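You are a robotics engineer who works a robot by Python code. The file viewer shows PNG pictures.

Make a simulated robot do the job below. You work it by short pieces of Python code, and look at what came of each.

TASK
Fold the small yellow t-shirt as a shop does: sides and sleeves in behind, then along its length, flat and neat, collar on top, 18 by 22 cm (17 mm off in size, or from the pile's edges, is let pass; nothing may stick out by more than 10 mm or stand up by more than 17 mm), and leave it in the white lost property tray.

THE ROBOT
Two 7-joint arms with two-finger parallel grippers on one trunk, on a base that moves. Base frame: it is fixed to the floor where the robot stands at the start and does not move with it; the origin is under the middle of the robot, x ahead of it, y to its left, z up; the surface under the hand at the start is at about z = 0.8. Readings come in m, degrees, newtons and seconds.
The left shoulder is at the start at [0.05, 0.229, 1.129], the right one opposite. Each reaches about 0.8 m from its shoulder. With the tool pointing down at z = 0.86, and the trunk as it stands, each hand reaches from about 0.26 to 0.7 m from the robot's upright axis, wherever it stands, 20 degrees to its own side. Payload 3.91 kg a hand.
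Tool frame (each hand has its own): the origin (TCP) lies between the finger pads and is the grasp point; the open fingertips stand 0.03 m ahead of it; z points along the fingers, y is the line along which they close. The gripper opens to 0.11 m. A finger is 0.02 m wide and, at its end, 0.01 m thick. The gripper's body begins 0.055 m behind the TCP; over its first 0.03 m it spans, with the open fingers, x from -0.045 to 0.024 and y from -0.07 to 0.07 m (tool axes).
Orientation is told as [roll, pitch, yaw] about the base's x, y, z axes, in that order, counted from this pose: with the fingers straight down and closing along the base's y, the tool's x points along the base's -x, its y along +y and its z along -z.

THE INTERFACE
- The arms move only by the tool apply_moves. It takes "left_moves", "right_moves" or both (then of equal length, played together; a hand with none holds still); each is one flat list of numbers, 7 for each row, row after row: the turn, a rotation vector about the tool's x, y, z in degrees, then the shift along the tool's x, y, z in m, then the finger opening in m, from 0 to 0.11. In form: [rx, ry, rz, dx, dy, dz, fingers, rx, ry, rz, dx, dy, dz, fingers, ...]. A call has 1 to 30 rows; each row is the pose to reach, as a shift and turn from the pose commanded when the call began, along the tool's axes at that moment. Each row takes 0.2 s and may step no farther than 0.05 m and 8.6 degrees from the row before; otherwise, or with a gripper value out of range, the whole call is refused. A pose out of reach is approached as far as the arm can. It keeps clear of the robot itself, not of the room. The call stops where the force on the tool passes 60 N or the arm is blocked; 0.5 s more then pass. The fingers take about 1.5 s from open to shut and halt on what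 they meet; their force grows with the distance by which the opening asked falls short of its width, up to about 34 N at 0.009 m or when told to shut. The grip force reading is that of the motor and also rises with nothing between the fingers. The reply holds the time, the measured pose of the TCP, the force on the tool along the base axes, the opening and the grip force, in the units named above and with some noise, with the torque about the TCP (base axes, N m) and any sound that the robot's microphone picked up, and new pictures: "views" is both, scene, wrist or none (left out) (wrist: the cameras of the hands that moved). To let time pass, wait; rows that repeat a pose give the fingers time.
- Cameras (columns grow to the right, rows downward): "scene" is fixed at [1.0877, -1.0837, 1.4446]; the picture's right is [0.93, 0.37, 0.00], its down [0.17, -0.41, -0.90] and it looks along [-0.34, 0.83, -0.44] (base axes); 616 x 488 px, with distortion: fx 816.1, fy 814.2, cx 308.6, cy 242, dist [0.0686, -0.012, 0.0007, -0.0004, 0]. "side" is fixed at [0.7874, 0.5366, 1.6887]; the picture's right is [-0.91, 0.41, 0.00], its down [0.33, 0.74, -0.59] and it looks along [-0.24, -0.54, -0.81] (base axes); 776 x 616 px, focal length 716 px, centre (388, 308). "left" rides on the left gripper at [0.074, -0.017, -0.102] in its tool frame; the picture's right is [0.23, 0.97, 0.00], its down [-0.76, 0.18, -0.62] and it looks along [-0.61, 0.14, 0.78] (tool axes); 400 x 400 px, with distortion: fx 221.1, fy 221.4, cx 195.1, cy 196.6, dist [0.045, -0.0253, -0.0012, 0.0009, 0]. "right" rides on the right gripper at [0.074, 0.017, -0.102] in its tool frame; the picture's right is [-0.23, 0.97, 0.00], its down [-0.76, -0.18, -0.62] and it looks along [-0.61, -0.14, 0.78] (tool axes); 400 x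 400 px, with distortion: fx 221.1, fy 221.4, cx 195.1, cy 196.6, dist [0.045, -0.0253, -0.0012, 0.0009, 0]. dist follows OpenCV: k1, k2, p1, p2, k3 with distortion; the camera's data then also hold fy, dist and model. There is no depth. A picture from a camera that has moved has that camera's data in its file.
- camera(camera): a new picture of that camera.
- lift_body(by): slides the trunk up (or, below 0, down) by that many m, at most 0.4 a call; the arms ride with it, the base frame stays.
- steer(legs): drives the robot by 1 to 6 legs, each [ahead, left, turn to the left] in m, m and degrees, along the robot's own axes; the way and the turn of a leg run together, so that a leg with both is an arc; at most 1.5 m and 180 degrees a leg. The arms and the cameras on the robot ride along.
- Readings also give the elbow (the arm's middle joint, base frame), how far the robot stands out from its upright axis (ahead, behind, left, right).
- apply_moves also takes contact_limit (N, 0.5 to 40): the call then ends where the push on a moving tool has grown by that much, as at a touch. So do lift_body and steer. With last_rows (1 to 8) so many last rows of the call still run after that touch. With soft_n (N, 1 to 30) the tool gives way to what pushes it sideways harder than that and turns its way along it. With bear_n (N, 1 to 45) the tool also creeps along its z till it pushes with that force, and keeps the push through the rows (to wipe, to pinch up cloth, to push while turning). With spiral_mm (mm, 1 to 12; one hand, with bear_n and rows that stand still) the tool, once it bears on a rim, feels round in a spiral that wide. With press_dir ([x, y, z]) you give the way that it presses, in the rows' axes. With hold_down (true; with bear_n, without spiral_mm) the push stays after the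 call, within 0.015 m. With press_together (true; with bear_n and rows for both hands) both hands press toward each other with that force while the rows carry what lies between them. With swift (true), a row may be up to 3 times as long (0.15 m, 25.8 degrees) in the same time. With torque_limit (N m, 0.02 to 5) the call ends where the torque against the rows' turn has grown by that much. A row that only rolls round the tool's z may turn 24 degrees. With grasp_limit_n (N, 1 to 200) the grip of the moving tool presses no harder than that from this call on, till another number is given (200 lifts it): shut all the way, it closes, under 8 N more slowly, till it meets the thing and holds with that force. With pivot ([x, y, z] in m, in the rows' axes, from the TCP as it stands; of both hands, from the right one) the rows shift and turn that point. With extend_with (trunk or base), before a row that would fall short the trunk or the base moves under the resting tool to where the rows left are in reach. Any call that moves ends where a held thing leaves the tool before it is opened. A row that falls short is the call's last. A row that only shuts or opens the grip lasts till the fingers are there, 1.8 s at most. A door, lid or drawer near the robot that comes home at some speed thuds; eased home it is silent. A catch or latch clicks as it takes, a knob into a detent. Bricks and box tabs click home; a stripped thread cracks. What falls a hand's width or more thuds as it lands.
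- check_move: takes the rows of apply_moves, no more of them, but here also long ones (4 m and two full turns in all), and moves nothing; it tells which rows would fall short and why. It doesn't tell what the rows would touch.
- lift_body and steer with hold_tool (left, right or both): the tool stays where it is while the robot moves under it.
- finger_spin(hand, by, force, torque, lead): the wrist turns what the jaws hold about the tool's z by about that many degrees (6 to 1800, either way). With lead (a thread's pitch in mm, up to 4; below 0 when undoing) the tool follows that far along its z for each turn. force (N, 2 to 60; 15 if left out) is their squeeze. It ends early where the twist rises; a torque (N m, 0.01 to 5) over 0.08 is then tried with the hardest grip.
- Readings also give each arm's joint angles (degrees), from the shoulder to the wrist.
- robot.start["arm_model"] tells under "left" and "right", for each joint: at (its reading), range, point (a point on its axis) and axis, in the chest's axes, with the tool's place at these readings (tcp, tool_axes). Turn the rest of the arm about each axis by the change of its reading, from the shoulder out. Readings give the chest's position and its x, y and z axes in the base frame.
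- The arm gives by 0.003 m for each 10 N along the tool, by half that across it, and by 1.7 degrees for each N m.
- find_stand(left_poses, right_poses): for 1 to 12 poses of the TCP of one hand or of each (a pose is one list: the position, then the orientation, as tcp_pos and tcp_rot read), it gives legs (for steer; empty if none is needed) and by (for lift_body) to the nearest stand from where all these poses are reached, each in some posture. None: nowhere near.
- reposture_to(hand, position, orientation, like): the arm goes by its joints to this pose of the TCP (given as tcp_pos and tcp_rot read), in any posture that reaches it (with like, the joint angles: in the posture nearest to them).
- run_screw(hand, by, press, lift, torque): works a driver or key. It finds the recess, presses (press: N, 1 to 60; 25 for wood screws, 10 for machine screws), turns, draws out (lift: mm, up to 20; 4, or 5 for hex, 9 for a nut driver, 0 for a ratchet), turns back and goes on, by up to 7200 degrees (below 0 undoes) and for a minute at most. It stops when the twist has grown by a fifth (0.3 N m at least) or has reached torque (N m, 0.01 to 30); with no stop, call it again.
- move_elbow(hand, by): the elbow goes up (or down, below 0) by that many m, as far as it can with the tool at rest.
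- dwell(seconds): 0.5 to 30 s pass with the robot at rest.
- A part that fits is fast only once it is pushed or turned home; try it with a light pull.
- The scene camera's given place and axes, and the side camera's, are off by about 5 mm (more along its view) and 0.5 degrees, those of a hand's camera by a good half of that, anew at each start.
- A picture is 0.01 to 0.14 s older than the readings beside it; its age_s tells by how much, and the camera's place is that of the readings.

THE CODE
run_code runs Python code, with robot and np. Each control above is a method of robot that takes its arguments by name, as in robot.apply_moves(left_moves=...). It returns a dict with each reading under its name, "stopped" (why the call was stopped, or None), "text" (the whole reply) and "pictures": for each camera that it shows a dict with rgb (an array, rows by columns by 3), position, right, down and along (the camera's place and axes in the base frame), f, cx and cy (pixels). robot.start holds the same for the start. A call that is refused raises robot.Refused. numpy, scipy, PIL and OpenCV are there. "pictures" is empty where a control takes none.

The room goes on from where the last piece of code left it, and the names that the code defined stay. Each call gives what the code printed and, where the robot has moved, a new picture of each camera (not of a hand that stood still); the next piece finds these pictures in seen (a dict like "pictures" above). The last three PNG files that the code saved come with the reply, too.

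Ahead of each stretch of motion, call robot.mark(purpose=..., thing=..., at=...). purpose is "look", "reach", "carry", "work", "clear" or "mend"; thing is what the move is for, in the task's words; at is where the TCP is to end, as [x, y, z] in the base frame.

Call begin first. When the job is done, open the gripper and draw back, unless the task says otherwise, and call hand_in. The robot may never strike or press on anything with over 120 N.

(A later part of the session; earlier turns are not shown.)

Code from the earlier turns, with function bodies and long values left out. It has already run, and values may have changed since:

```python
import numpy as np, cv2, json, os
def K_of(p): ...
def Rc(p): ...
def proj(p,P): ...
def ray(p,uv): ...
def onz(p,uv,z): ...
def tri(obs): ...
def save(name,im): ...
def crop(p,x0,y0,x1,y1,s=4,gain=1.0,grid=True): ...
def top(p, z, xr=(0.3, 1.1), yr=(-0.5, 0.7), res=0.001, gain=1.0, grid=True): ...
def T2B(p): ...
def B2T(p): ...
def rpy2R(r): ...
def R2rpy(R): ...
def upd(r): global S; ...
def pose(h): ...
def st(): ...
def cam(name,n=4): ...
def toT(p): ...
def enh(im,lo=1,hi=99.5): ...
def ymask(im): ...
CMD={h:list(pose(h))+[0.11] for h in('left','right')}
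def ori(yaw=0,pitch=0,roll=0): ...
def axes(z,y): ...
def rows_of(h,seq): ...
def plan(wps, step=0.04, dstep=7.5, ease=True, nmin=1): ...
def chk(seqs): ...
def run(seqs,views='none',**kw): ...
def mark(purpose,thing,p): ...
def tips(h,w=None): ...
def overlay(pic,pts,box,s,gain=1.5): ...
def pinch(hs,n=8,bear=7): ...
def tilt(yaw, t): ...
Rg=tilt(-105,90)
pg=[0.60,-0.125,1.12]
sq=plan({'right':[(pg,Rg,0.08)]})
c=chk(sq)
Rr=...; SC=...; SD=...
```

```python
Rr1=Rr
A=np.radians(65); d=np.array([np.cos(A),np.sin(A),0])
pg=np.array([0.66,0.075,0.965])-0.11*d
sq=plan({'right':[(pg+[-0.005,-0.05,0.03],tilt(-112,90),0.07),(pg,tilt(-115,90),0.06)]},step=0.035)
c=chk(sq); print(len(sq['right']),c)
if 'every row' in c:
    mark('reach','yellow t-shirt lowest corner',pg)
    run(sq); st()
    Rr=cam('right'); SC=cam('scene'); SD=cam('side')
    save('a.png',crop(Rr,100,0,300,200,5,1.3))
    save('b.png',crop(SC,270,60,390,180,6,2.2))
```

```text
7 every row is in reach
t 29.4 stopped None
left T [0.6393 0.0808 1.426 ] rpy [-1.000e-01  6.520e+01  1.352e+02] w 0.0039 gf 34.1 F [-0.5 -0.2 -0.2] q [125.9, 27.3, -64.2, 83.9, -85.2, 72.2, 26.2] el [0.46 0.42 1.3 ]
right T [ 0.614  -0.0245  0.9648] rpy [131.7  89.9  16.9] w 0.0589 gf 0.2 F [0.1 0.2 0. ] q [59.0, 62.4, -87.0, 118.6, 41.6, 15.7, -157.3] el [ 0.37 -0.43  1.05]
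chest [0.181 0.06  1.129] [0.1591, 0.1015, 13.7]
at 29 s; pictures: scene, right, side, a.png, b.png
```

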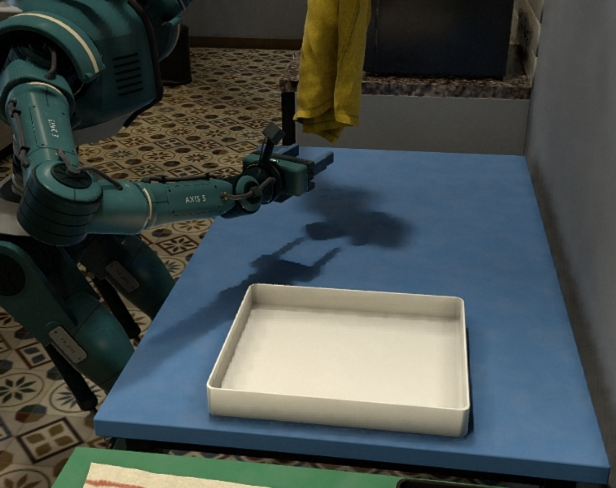

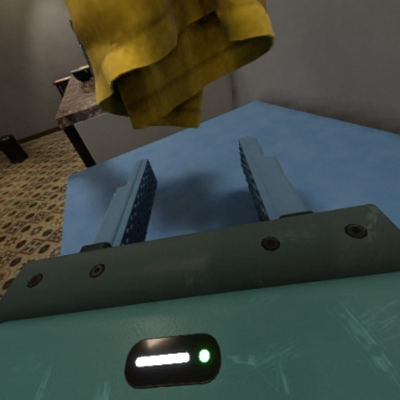

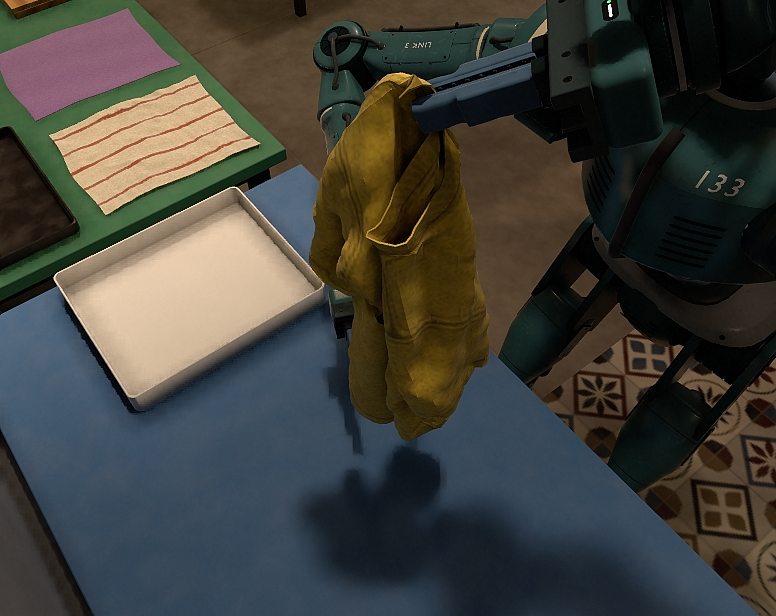

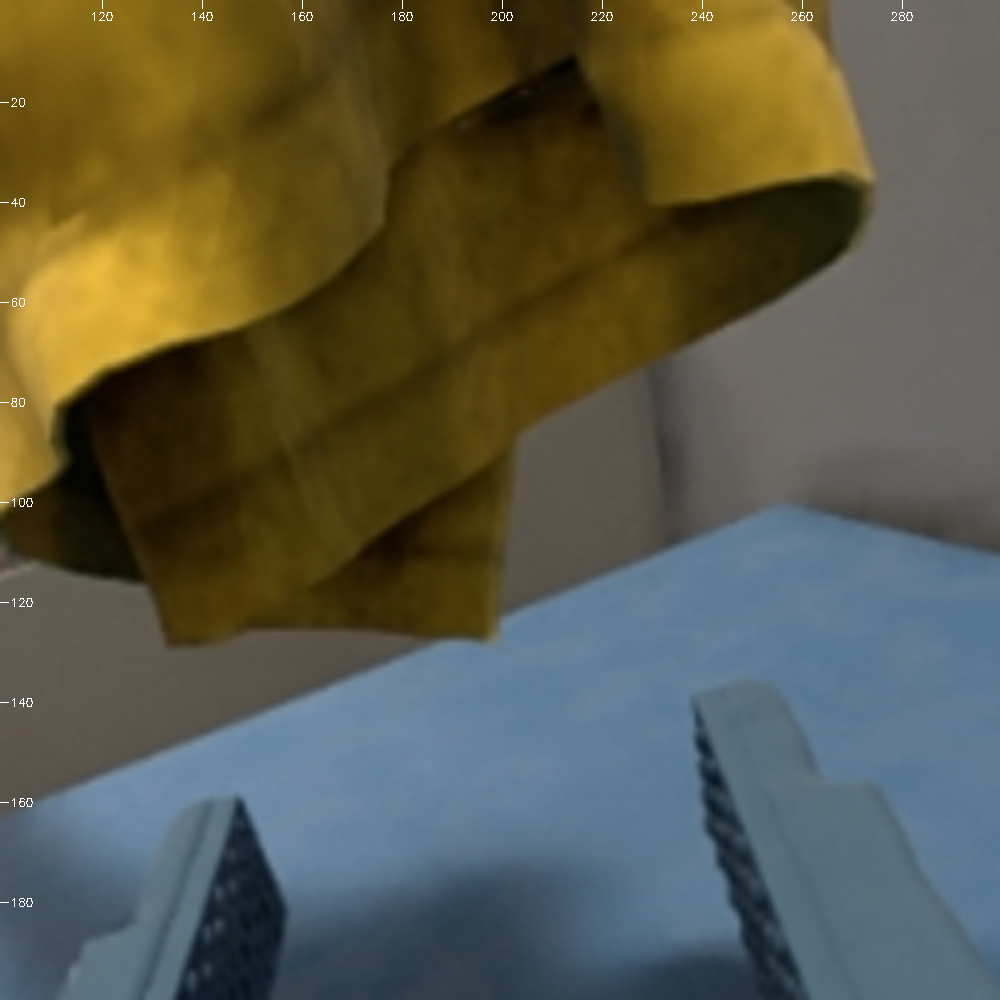

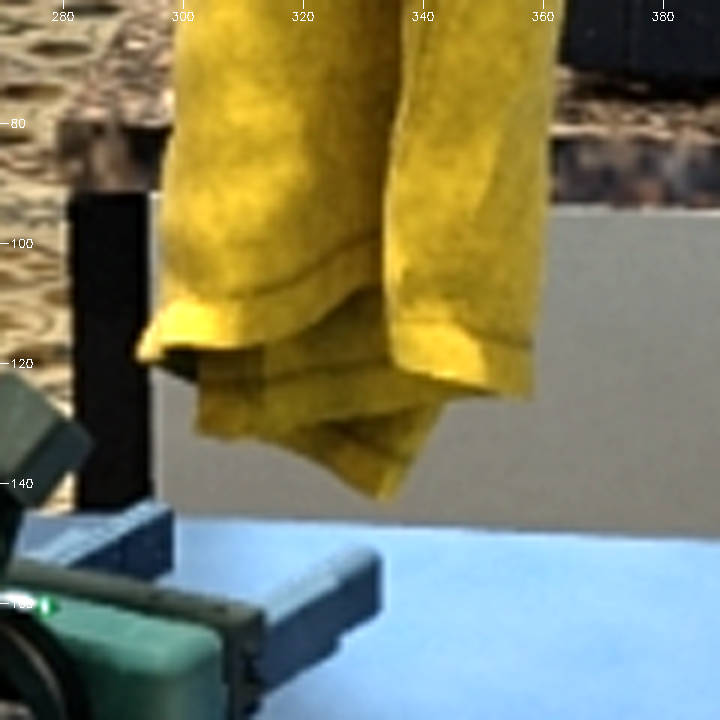

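```python
def adj(p,du,dv):
    q=dict(p); q['cx']=p['cx']+du; q['cy']=p['cy']+dv; return q
SCc=adj(SC,-6.5,1)
print(proj(SC,tips('right')).round(1))
print(tri([(Rr1,(220,191)),(Rr,(199,127))]))
print(tri([(Rr1,(220,191)),(Rr,(199,127)),(SCc,(334,143))]))
print(tri([(Rr1,(220,191)),(Rr,(199,127)),(SCc,(334,143)),(SD,(406,441))]))
print('fold',tri([(Rr1,(188,196)),(Rr,(133,128)),(SCc,(303,132))]))
print('right',tri([(Rr1,(255,171)),(Rr,(272,40)),(SCc,(358,125))]))
print('near',tri([(Rr1,(233,175)),(Rr,(230,41)),(SCc,(336,120))]))
print('hem mid',tri([(Rr,(160,124)),(SCc,(320,134))]))
print('seam',tri([(Rr,(202,90)),(SCc,(343,127))]))
save('a.png',crop(Rr,60,0,300,150,4.5,2.0))
```

```text
[[304.8 154.8]
 [304.7 143.8]
 [300.  153.7]
 [299.9 142.8]
 [333.7 161.2]
 [333.8 150.1]
 [338.7 162.3]
 [338.9 151.2]]
(array([0.657257  , 0.0630714 , 0.96142161]), [array([-0.,  0.]), array([0., 0.])])
(array([0.65672848, 0.06096214, 0.9635728 ]), [array([-0.1, -0.2]), array([-0. , -1.5]), array([-0.3,  0.9])])
(array([0.6586448 , 0.0668575 , 0.96031038]), [array([ 0.1, -1. ]), array([-0.1, -0.4]), array([1.1, 1.6]), array([ 1.8, -2. ])])
fold (array([0.60184709, 0.04950663, 0.98573162]), [array([-0.5, -0.5]), array([ 2.2, -1. ]), array([-0.8,  0.5])])
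right (array([0.70079563, 0.0148513 , 1.01439113]), [array([ 0.2, -1.4]), array([1. , 1.3]), array([-0.7,  0.4])])
near (array([0.66558815, 0.00783879, 1.02369343]), [array([-0.3, -0. ]), array([-0.2, -1.6]), array([0.2, 0.5])])
hem mid (array([0.62855471, 0.08973614, 0.96957285]), [array([-0.6, -1.4]), array([0. , 0.7])])
seam (array([0.67149963, 0.07433215, 0.98924617]), [array([-0.9, -2. ]), array([0.1, 1. ])])
at 29 s; pictures: a.png
```

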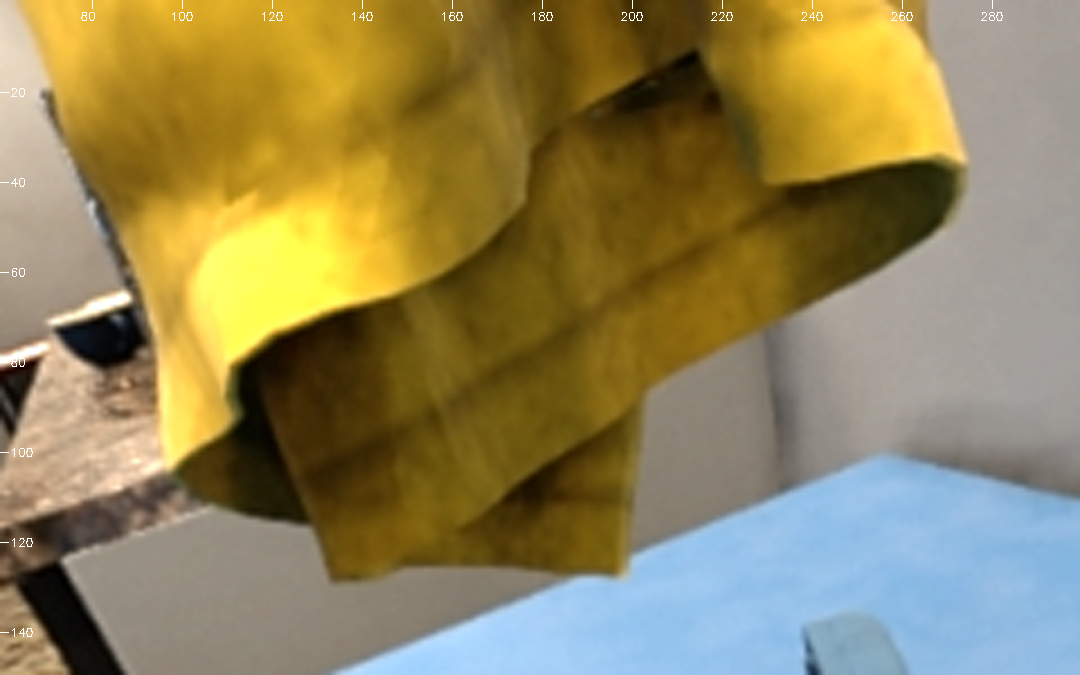

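```python
A=np.radians(48); d=np.array([np.cos(A),np.sin(A),0])
cn=np.array([0.658,0.064,0.961])
g=cn-0.008*d+[0,0,0.013]
Rg=tilt(48-180,104)
sq=plan({'right':[(g-0.035*d+[0,0,-0.03],tilt(52-180,100),0.06),(g+[0,0,-0.025],Rg,0.06),(g,Rg,0.055)]},step=0.025)
c=chk(sq); print(len(sq['right']),c)
if 'every row' in c:
    mark('reach','yellow t-shirt hem corner',g)
    run(sq); st()
    Rr=cam('right',2); SC=cam('scene',2)
    save('a.png',crop(Rr,100,40,300,240,4.5,1.6))
    save('b.png',crop(SC,270,60,390,180,6,2.2))
```

```text
6 every row is in reach
t 31.1 stopped None
left T [0.6392 0.0809 1.426 ] rpy [-1.000e-01  6.520e+01  1.352e+02] w 0.0039 gf 33.6 F [-0.2 -0.4 -0.4] q [125.9, 27.4, -64.2, 84.0, -85.2, 72.2, 26.2] el [0.46 0.42 1.3 ]
right T [0.6526 0.0579 0.9736] rpy [-179.9   76.2   48.2] w 0.0546 gf 0.0 F [-0.1  0.  -0.3] q [16.8, 25.7, -41.6, 112.8, 24.3, -2.4, -172.9] el [ 0.33 -0.29  0.86]
chest [0.181 0.06  1.13 ] [0.1591, 0.1015, 13.7]
at 32 s; pictures: scene, right, side, a.png, b.png
```

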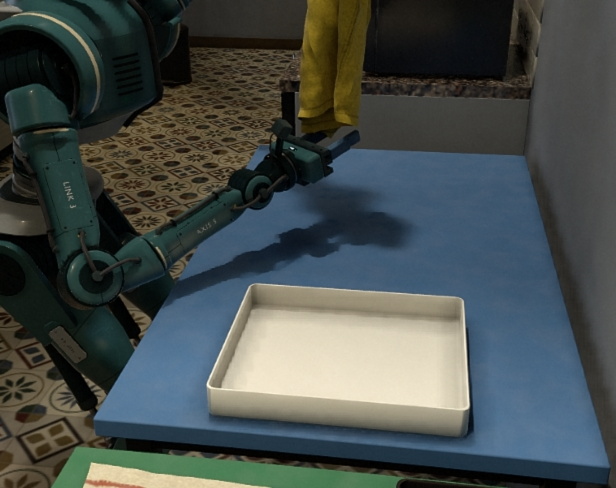

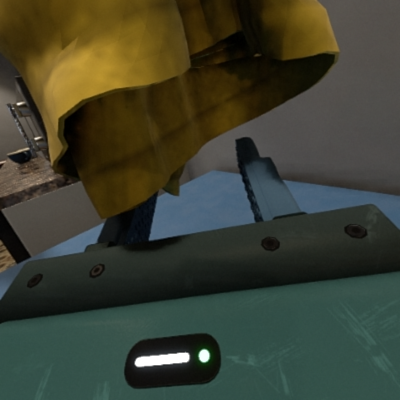

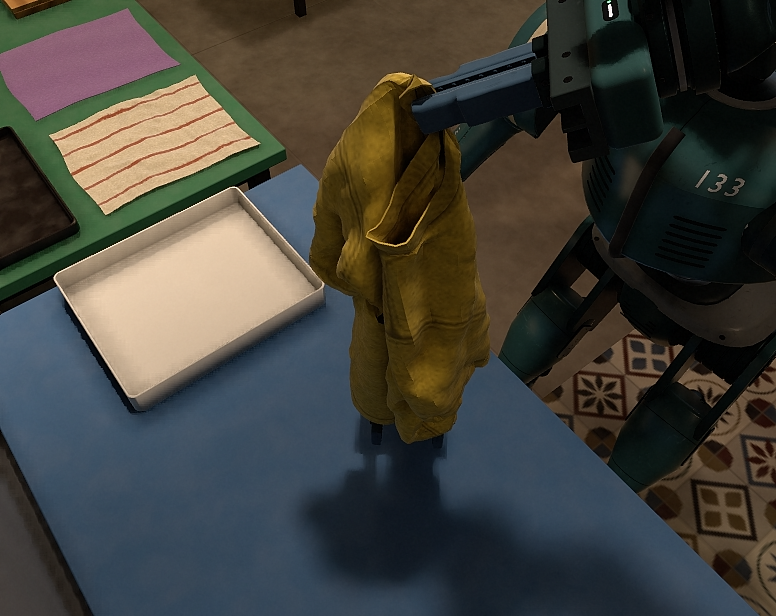

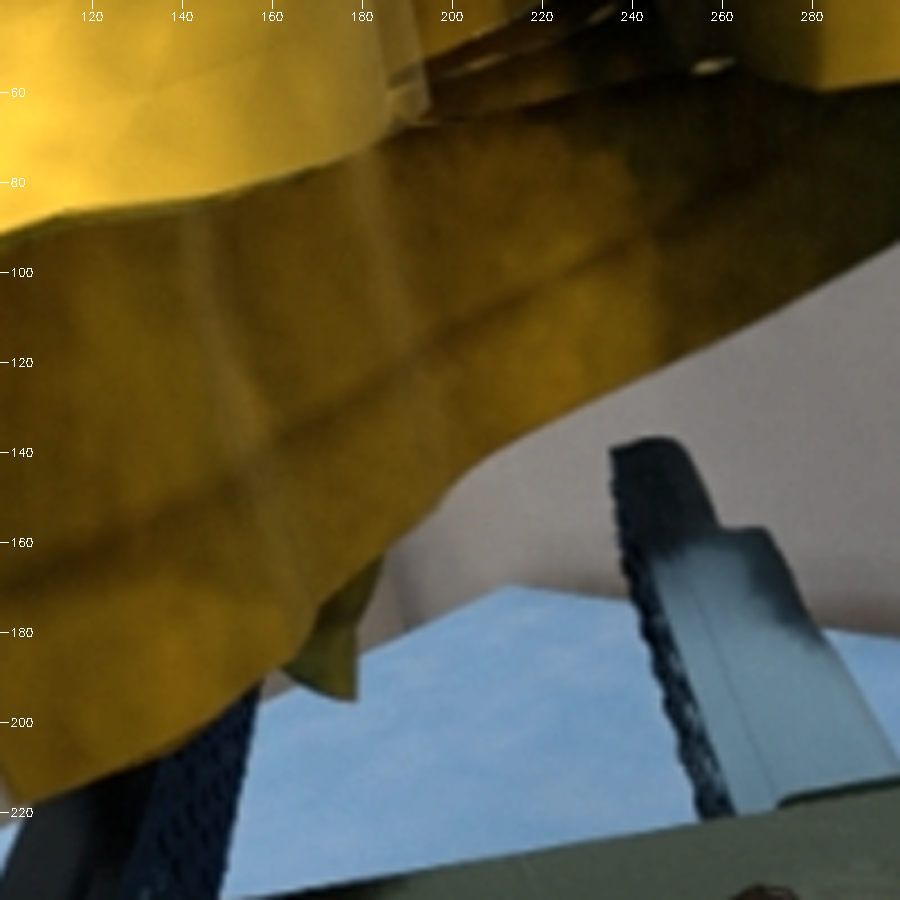

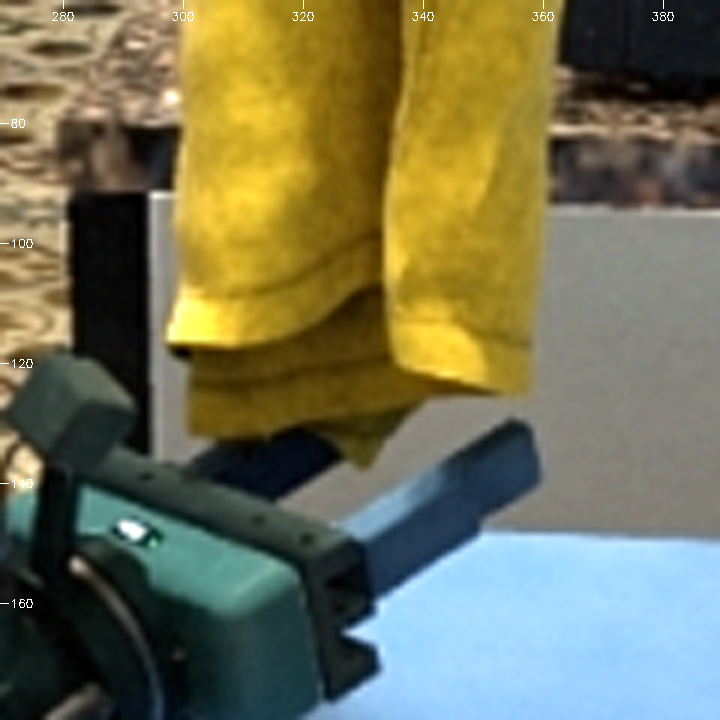

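```python
SCc=adj(SC,-6.5,1)
X,e=tri([(Rr,(179,195)),(SCc,(331,138))]); print(X,e)
p,R=pose('right'); print('tool',(R.T@(X-p)).round(4))
print(proj(SCc,tips('right')).round(1))
X2,e=tri([(Rr,(185,163)),(SCc,(336,130))]); print('tool',(R.T@(X2-p)).round(4),e)
X2,e=tri([(Rr,(162,189)),(SCc,(325,134))]); print('tool',(R.T@(X2-p)).round(4),e)
SD=cam('side')
save('a.png',overlay(SD,np.vstack([tips('right'),X]),(350,380,470,470),8,2.4))
```

```text
[0.64993133 0.07465453 0.96803547] [array([-0.6, -2.2]), array([-0.2,  0.8])]
tool [-0.008  -0.0131  0.0091]
[[334.2 132.8]
 [332.4 123.1]
 [330.6 131.5]
 [328.8 121.7]
 [354.9 140.4]
 [353.2 130.4]
 [358.8 141.8]
 [357.2 131.8]]
tool [ 0.0075 -0.0052  0.0179] [array([-0.2, -0.5]), array([0. , 0.2])]
tool [ 0.0018 -0.0203  0.0035] [array([-0.4, -1. ]), array([-0. ,  0.3])]
at 32 s; pictures: a.png
```

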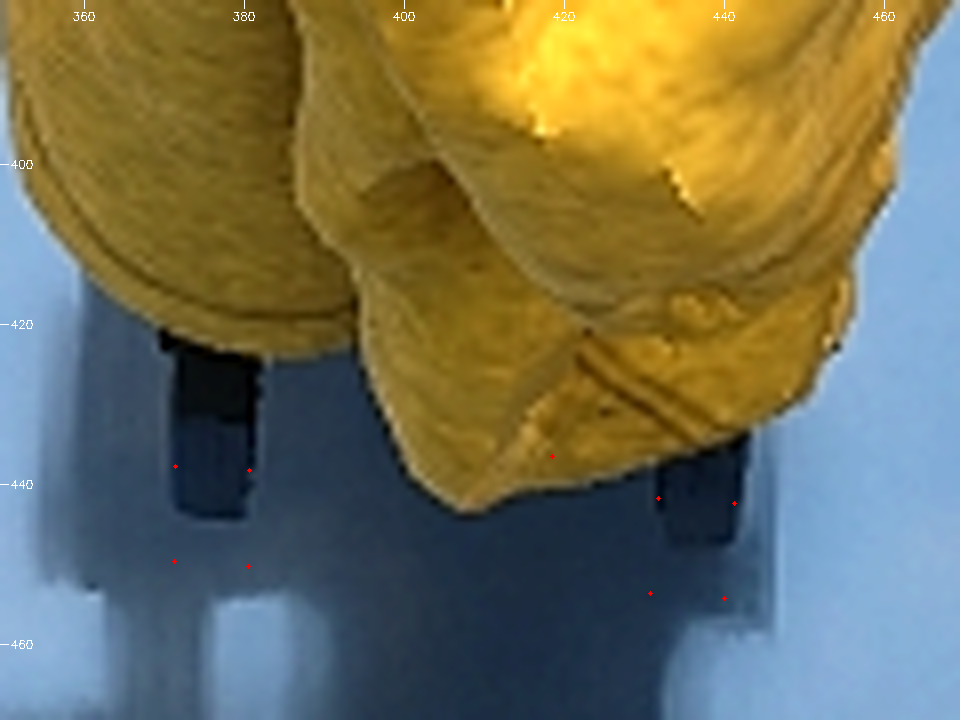

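```python
p,R,g0=CMD['right']
seq=[(p+R@[0.001*k/4,-0.018*k/4,0],R,g0*(1-k/4)) for k in range(1,5)]
seq+=[seq[-1]]*3
mark('reach','yellow t-shirt hem corner',seq[-1][0])
run({'right':seq}); st()
Rr=cam('right',2); SC=cam('scene',2); SD=cam('side',3)
save('a.png',crop(Rr,100,40,300,240,4,1.6))
save('b.png',np.hstack([crop(SC,290,90,380,180,7,2.2),crop(SD,380,380,470,470,7,2.4)]))
```

```text
t 33.3 stopped None
left T [0.6393 0.081  1.4261] rpy [-1.000e-01  6.520e+01  1.352e+02] w 0.0039 gf 33.9 F [-0.3 -0.2 -0.5] q [125.9, 27.4, -64.2, 84.0, -85.2, 72.2, 26.2] el [0.46 0.42 1.3 ]
right T [0.6393 0.0698 0.9748] rpy [179.8  76.2  47.9] w 0.0027 gf 12.1 F [ 0.1 -0.  -0.1] q [14.4, 23.3, -41.1, 114.7, 21.8, -4.4, -173.6] el [ 0.32 -0.28  0.85]
chest [0.181 0.06  1.13 ] [0.1591, 0.1015, 13.7]
at 33 s; pictures: scene, right, side, a.png, b.png
```

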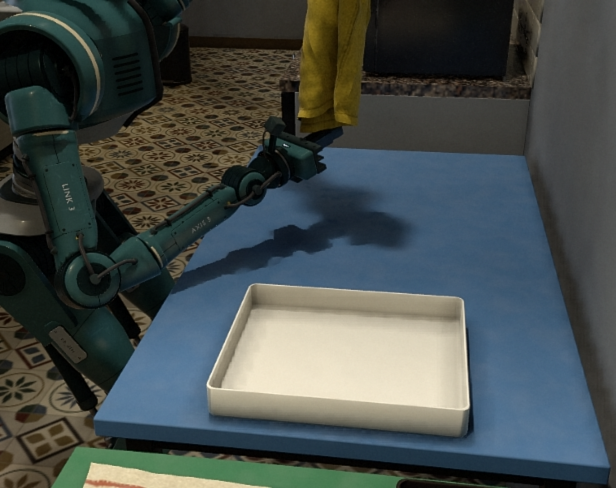

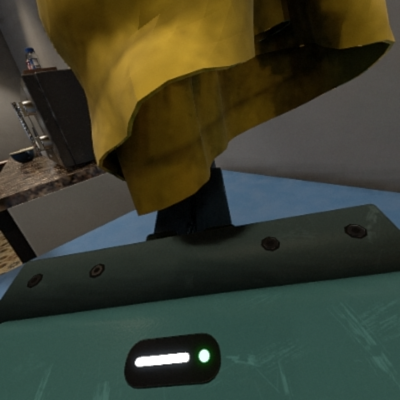

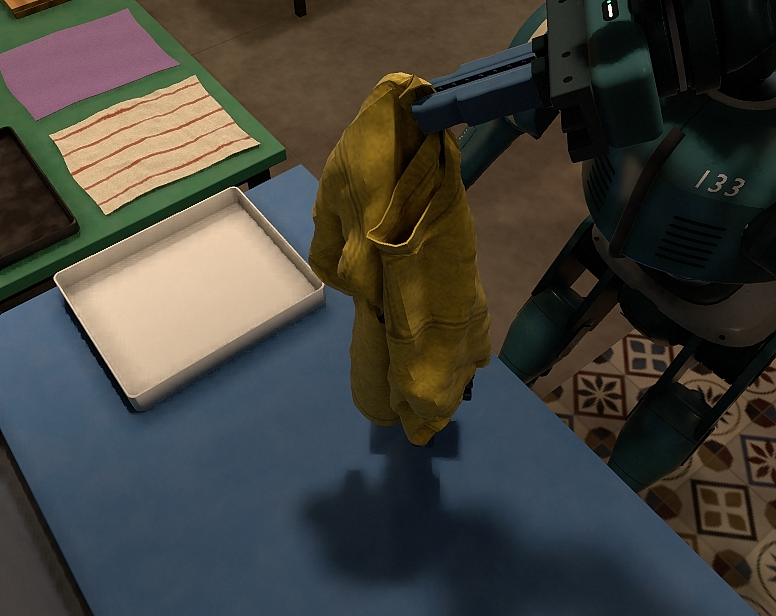

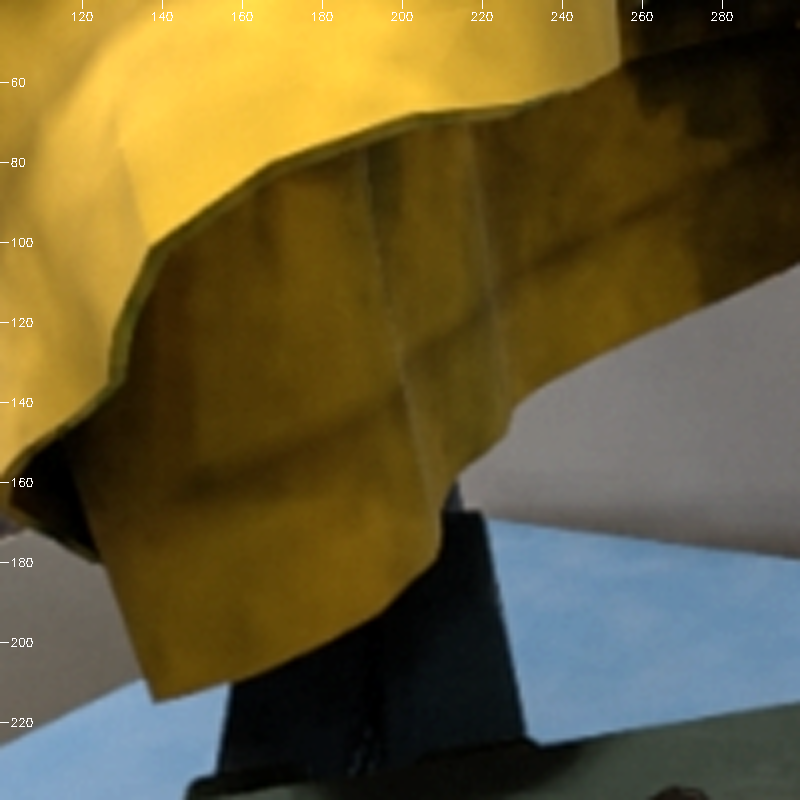

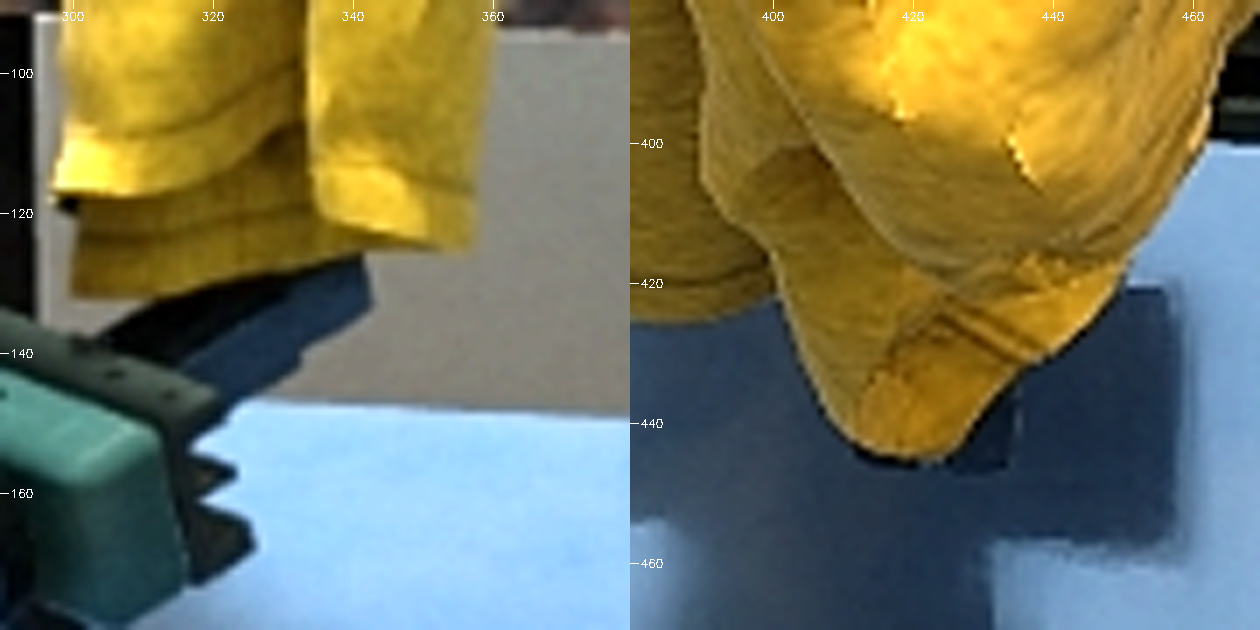

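```python
sq=plan({'right':[([0.62,0.0,1.03],tilt(-130,90),0),([0.62,-0.10,1.22],tilt(-132,70),0),([0.62,-0.04,1.40],tilt(-135,60),0)],
         'left':[([0.64,0.12,1.41],None,0),([0.64,0.24,1.32],None,0),([0.63,0.25,1.17],tilt(130,60),0)]},step=0.035)
c=chk(sq); print(len(sq['right']),c)
if 'every row' in c:
    mark('work','yellow t-shirt',[0.62,-0.04,1.40])
    run(sq); st()
    SD=cam('side',3)
```

```text
16 every row is in reach
off left [-0.0011  0.0003 -0.0044] 0.5
t 37.1 stopped None
left T [0.6289 0.2503 1.1656] rpy [ -0.5  60.2 129.9] w 0.0039 gf 34.0 F [-0.1 -0.6  0.9] q [89.2, 73.0, -61.7, 122.1, -77.5, 53.0, 2.7] el [0.34 0.58 1.14]
right T [ 0.6194 -0.0392  1.4004] rpy [   0.4   59.8 -134.7] w 0.0027 gf 12.4 F [-0.1  0.5 -1.1] q [115.0, 33.8, -47.3, 90.9, 93.0, -88.4, -157.4] el [ 0.47 -0.33  1.25]
chest [0.181 0.06  1.13 ] [0.1591, 0.1015, 13.7]
at 38 s; pictures: scene, right, left, side
```

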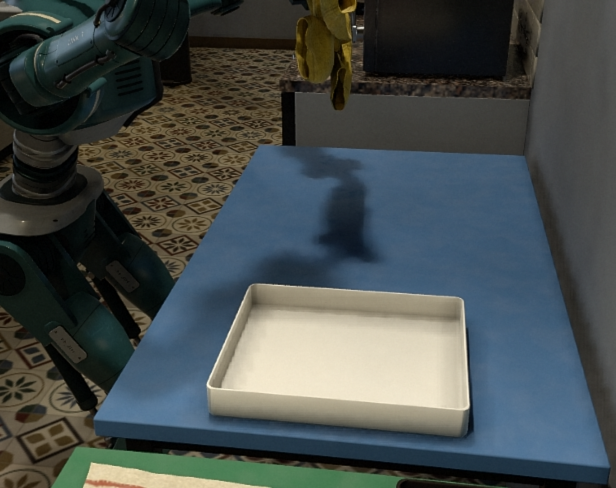

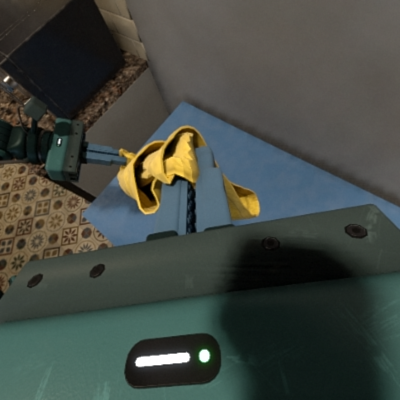

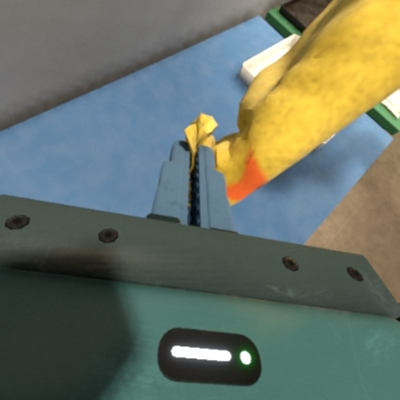

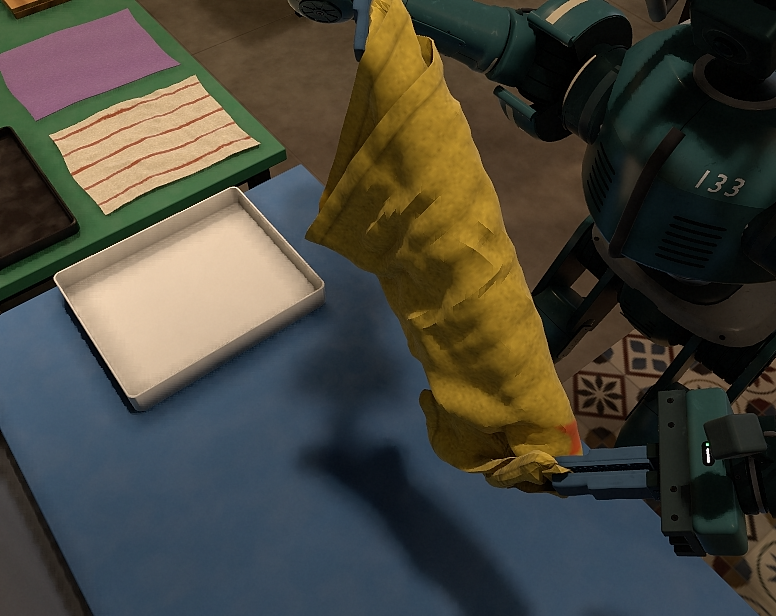

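```python
mark('clear','yellow t-shirt sleeve end',[0.61,0.22,1.15])
sq=plan({'left':[([0.63,0.20,1.13],None,0.03),([0.61,0.22,1.15],None,0.07)]},step=0.02)
run(sq); 
r=upd(robot.dwell(seconds=1.0)); st()
SD=cam('side',3); SC=cam('scene',3); L=cam('left',2); Rr=cam('right',2)
save('a.png',crop(SD,250,0,480,400,2.6,2.0))
save('b.png',crop(SC,270,0,400,220,4.5,2.2))
save('c.png',np.hstack([crop(L,150,0,400,240,2.5,1.0),crop(Rr,100,60,300,300,2.5,1.0)]))
```

```text
t 41.0 stopped None
left T [0.6102 0.2203 1.1508] rpy [ -0.4  60.1 129.7] w 0.0702 gf 0.0 F [-0.2 -0.4  0.2] q [91.0, 72.0, -65.5, 128.4, -84.1, 50.3, 11.5] el [0.34 0.58 1.14]
right T [ 0.6201 -0.0394  1.3998] rpy [   0.4   59.9 -134.8] w 0.0027 gf 12.2 F [-0.   0.2 -0.7] q [114.8, 33.9, -47.2, 91.1, 92.9, -88.2, -157.3] el [ 0.47 -0.33  1.25]
chest [0.181 0.06  1.13 ] [0.1591, 0.1015, 13.7]
at 43 s; pictures: scene, left, side, a.png, b.png, c.png
```

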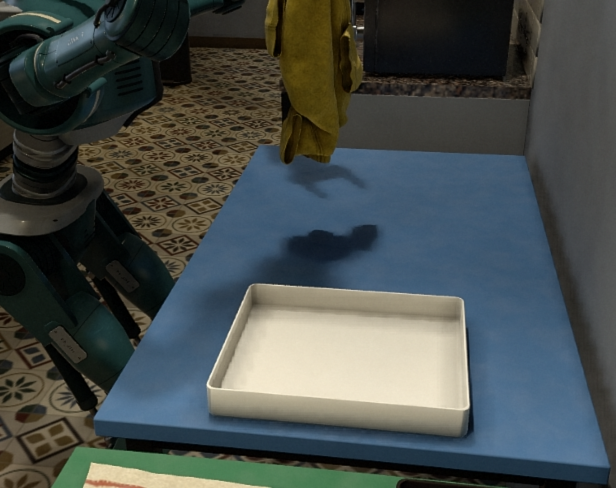

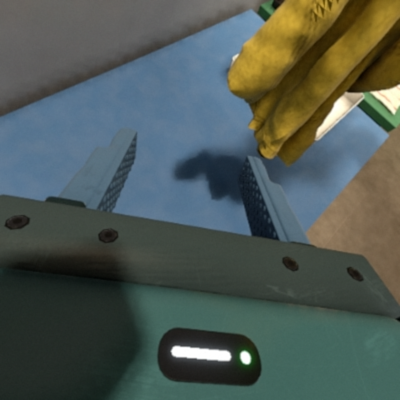

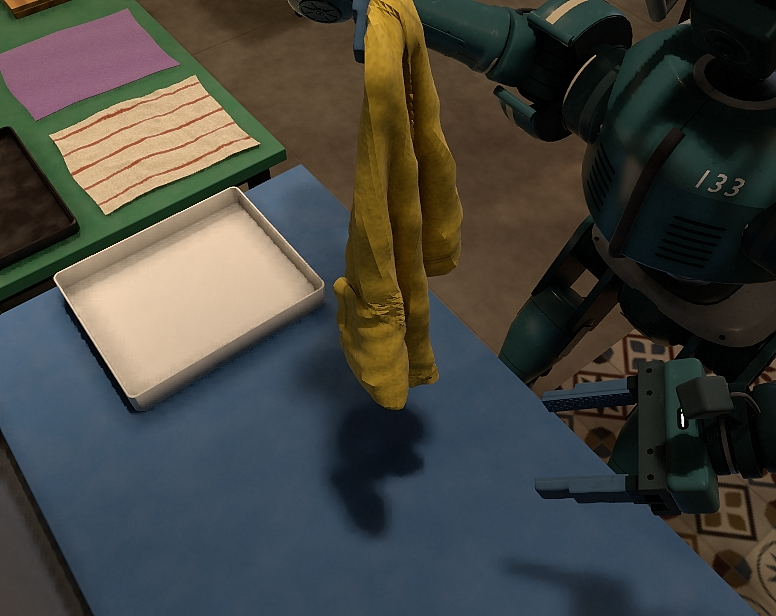

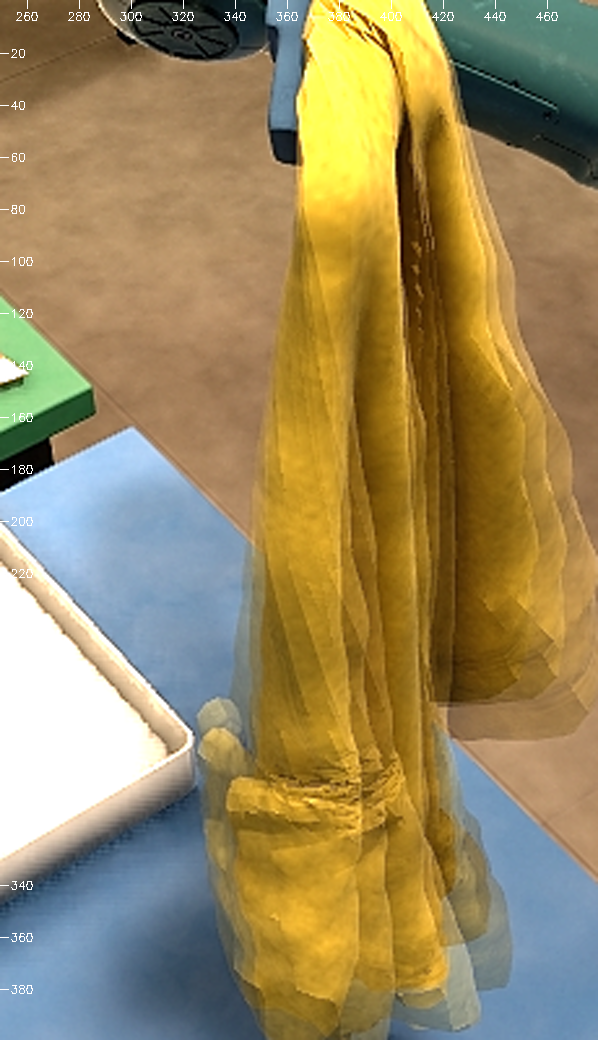

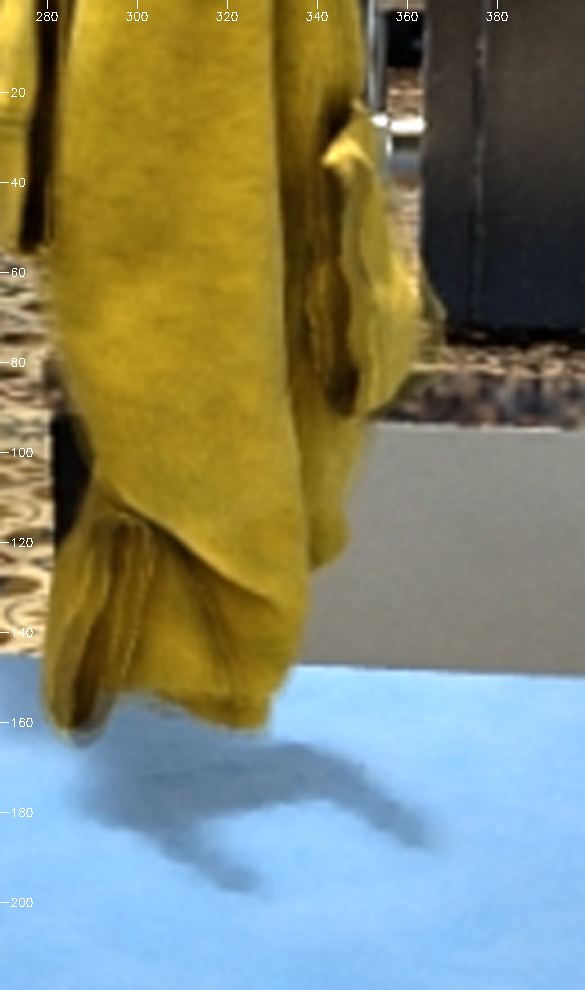

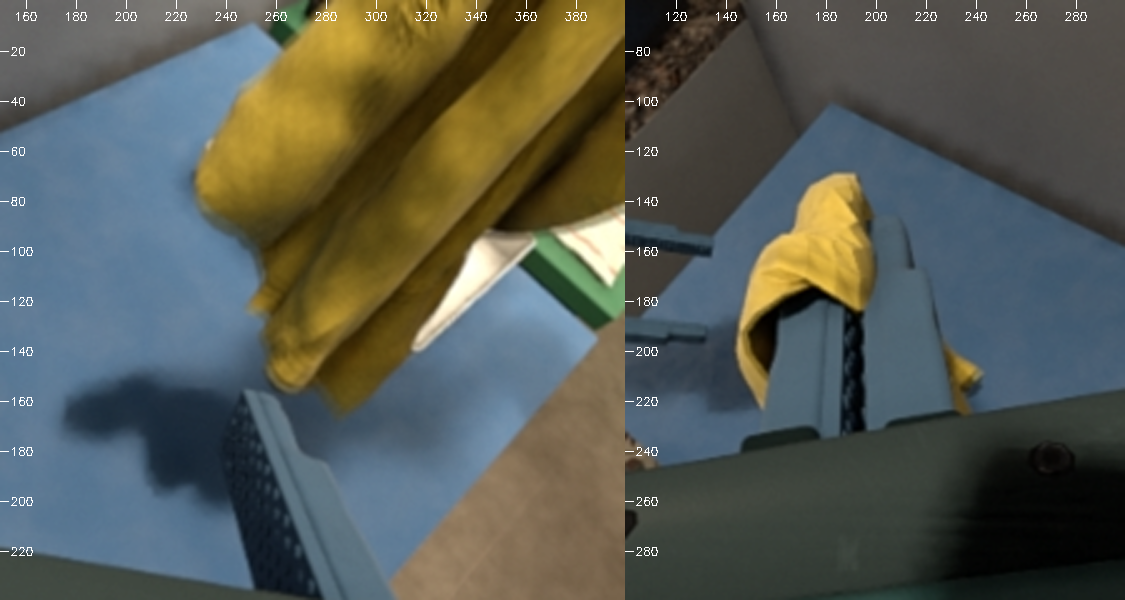

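```python
r=upd(robot.dwell(seconds=2.5))
SD=cam('side',1); SC=cam('scene',1); L=cam('left',1); SD2=cam('side',1)
print(np.abs(SD['rgb'].astype(int)-SD2['rgb']).max(2).clip(0,255).__gt__(40).sum())
save('a.png',crop(SD,290,0,500,430,2.5,2.0))
save('b.png',crop(SC,250,0,380,180,5.5,2.2))
save('c.png',crop(L,200,0,400,200,4.5,1.3))
```

```text
0
at 47 s; pictures: scene, side, a.png, b.png, c.png
```

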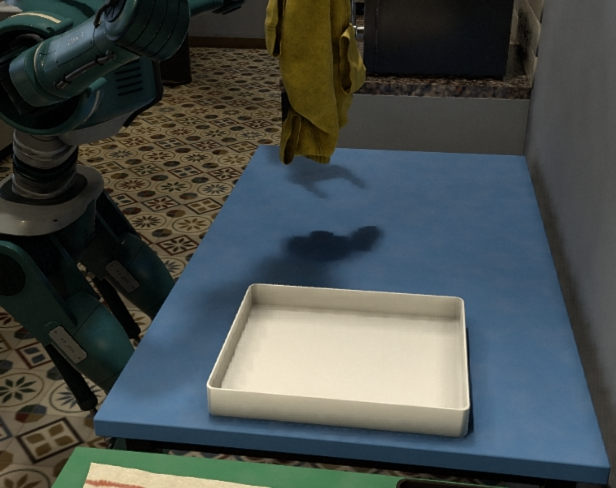

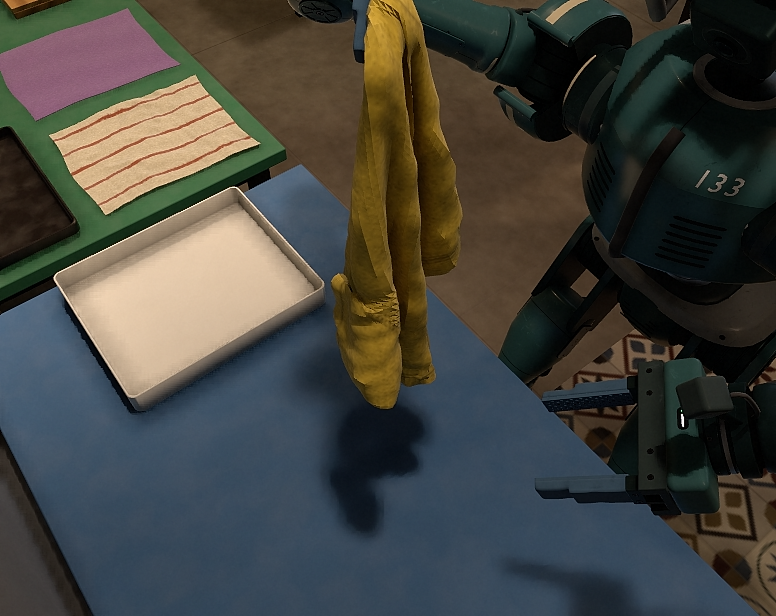

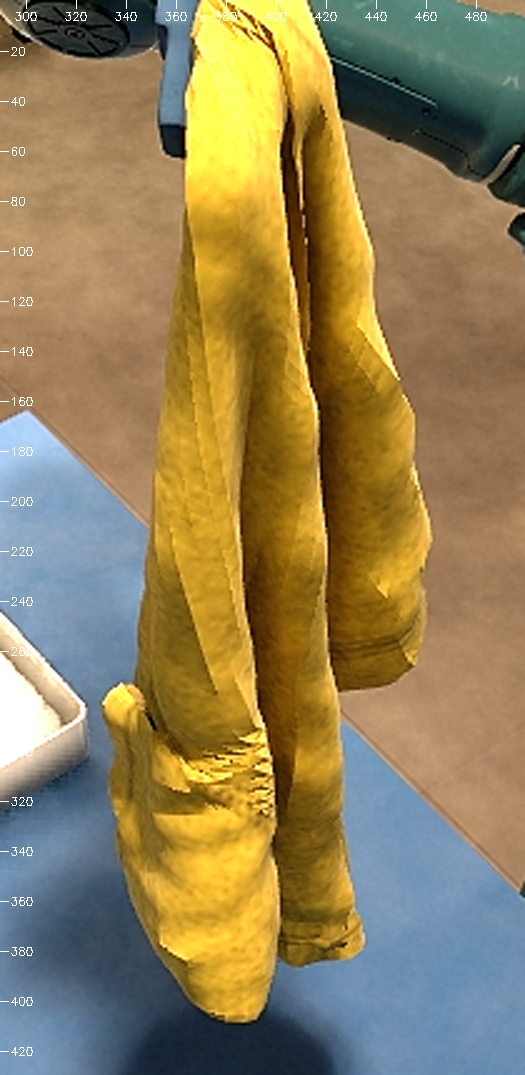

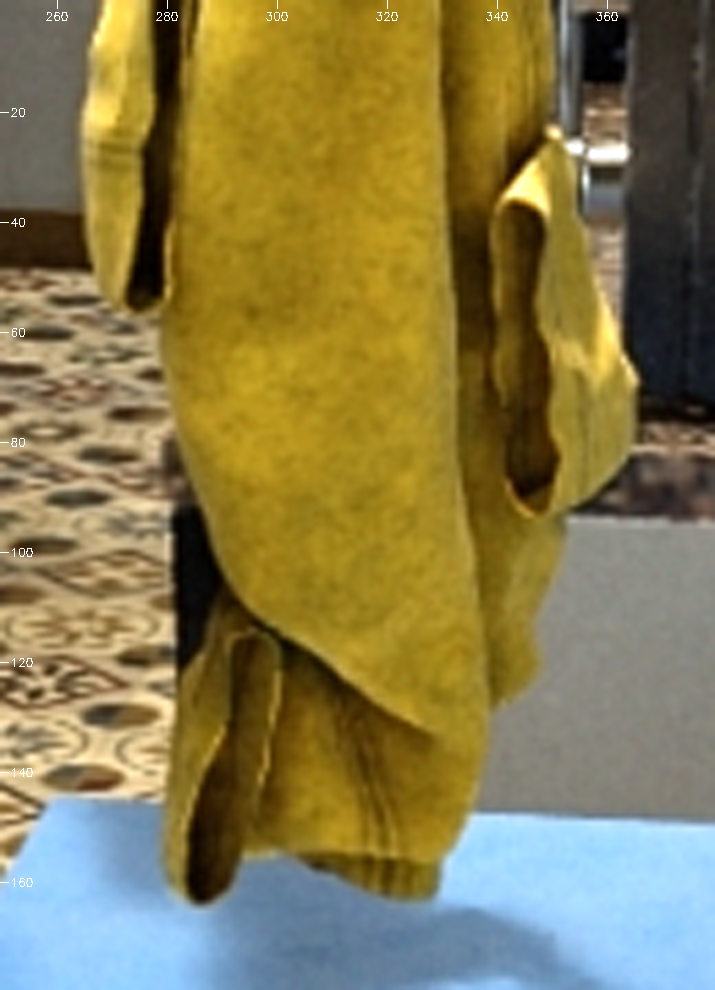

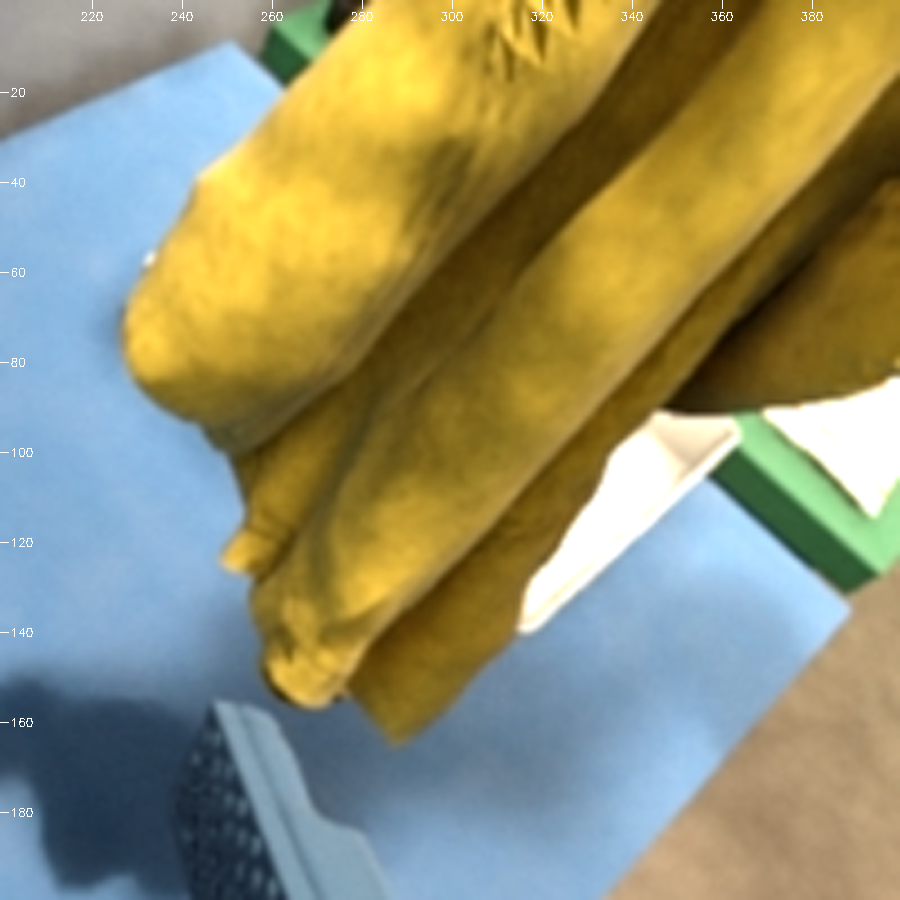

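```python
def smooth(wps,N):
    # minimum-jerk timing over N rows
    full=plan(wps,step=0.002,dstep=0.4,ease=False)
    out={}
    for h,s in full.items():
        s=[tuple(CMD[h])]+s; n=len(s)-1
        t=np.arange(1,N+1)/N; t=t*t*(3-2*t)
        out[h]=[s[int(round(x*n))] for x in t]
    return out
sq=smooth({'right':[([0.78,-0.13,1.345],tilt(-228,60),0)],'left':[([0.615,0.015,1.085],tilt(160,85),0.04)]},22)
c=chk(sq); print(c)
```

```text
left hand would fall short: row 15, 16, 17 (row 15: joint 5 at its end (1 is at the shoulder); short by 0.005 m and 1.0 degrees; another posture of the arm reaches the last pose; with extend_with the robot looks for a place from which the rows are in reach)
at 47 s; pictures: scene, side
```

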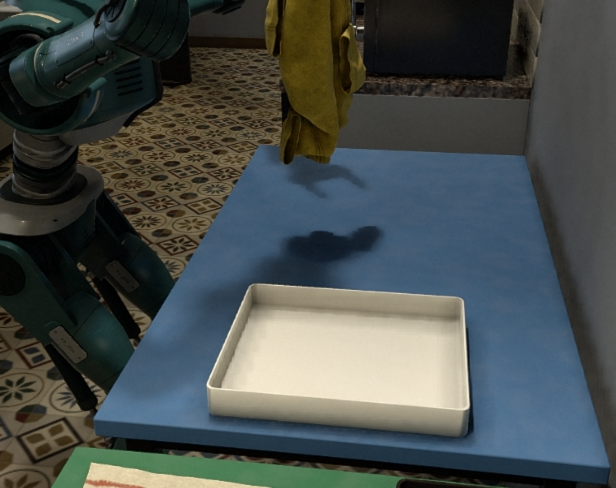

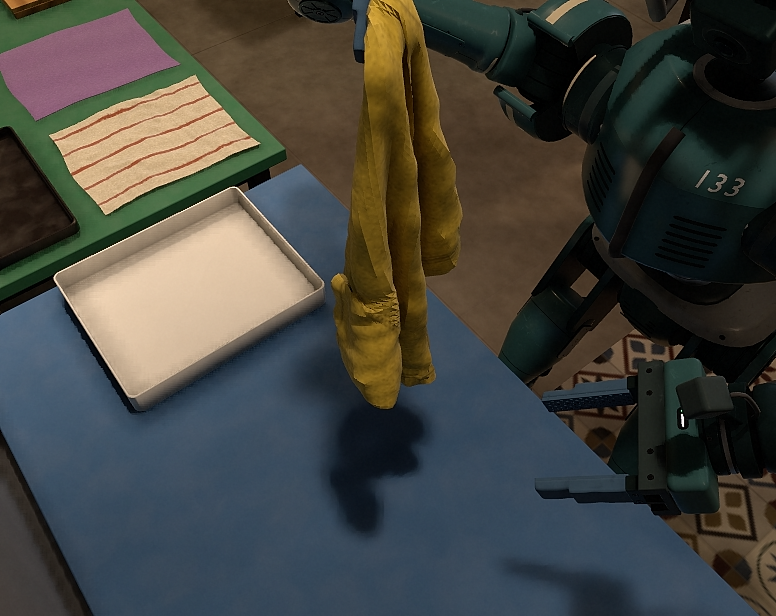

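```python
sq=smooth({'right':[([0.78,-0.13,1.345],tilt(-228,60),0)],'left':[([0.635,0.02,1.115],tilt(152,65),0.04)]},22)
c=chk(sq); print(c)
if 'every row' in c:
    mark('reach','yellow t-shirt second hem corner',[0.635,0.02,1.115])
    run(sq); r=upd(robot.dwell(seconds=2.0)); st()
    SD=cam('side',1); SC=cam('scene',1); L=cam('left',1)
    save('a.png',crop(SD,130,0,400,430,2.5,2.0))
    save('b.png',crop(SC,340,0,490,220,4.5,2.2))
    save('c.png',crop(L,100,0,330,230,4.2,1.3))
```

```text
every row is in reach
t 54.6 stopped None
left T [0.6341 0.0204 1.1153] rpy [1.000e-01 6.480e+01 1.521e+02] w 0.0394 gf 0.1 F [-0.5 -0.2  0.5] q [91.8, 23.5, -78.0, 124.3, -143.4, 79.6, 74.2] el [0.52 0.39 1.14]
right T [ 0.7803 -0.1292  1.3447] rpy [-1.000e-01  5.990e+01  1.319e+02] w 0.0027 gf 11.7 F [-0.1 -0.1 -0.8] q [122.1, 9.7, -83.4, 54.2, 44.9, -110.8, -110.1] el [ 0.49 -0.2   1.3 ]
chest [0.181 0.06  1.13 ] [0.1591, 0.1015, 13.7]
at 55 s; pictures: scene, right, left, side, a.png, b.png, c.png
```

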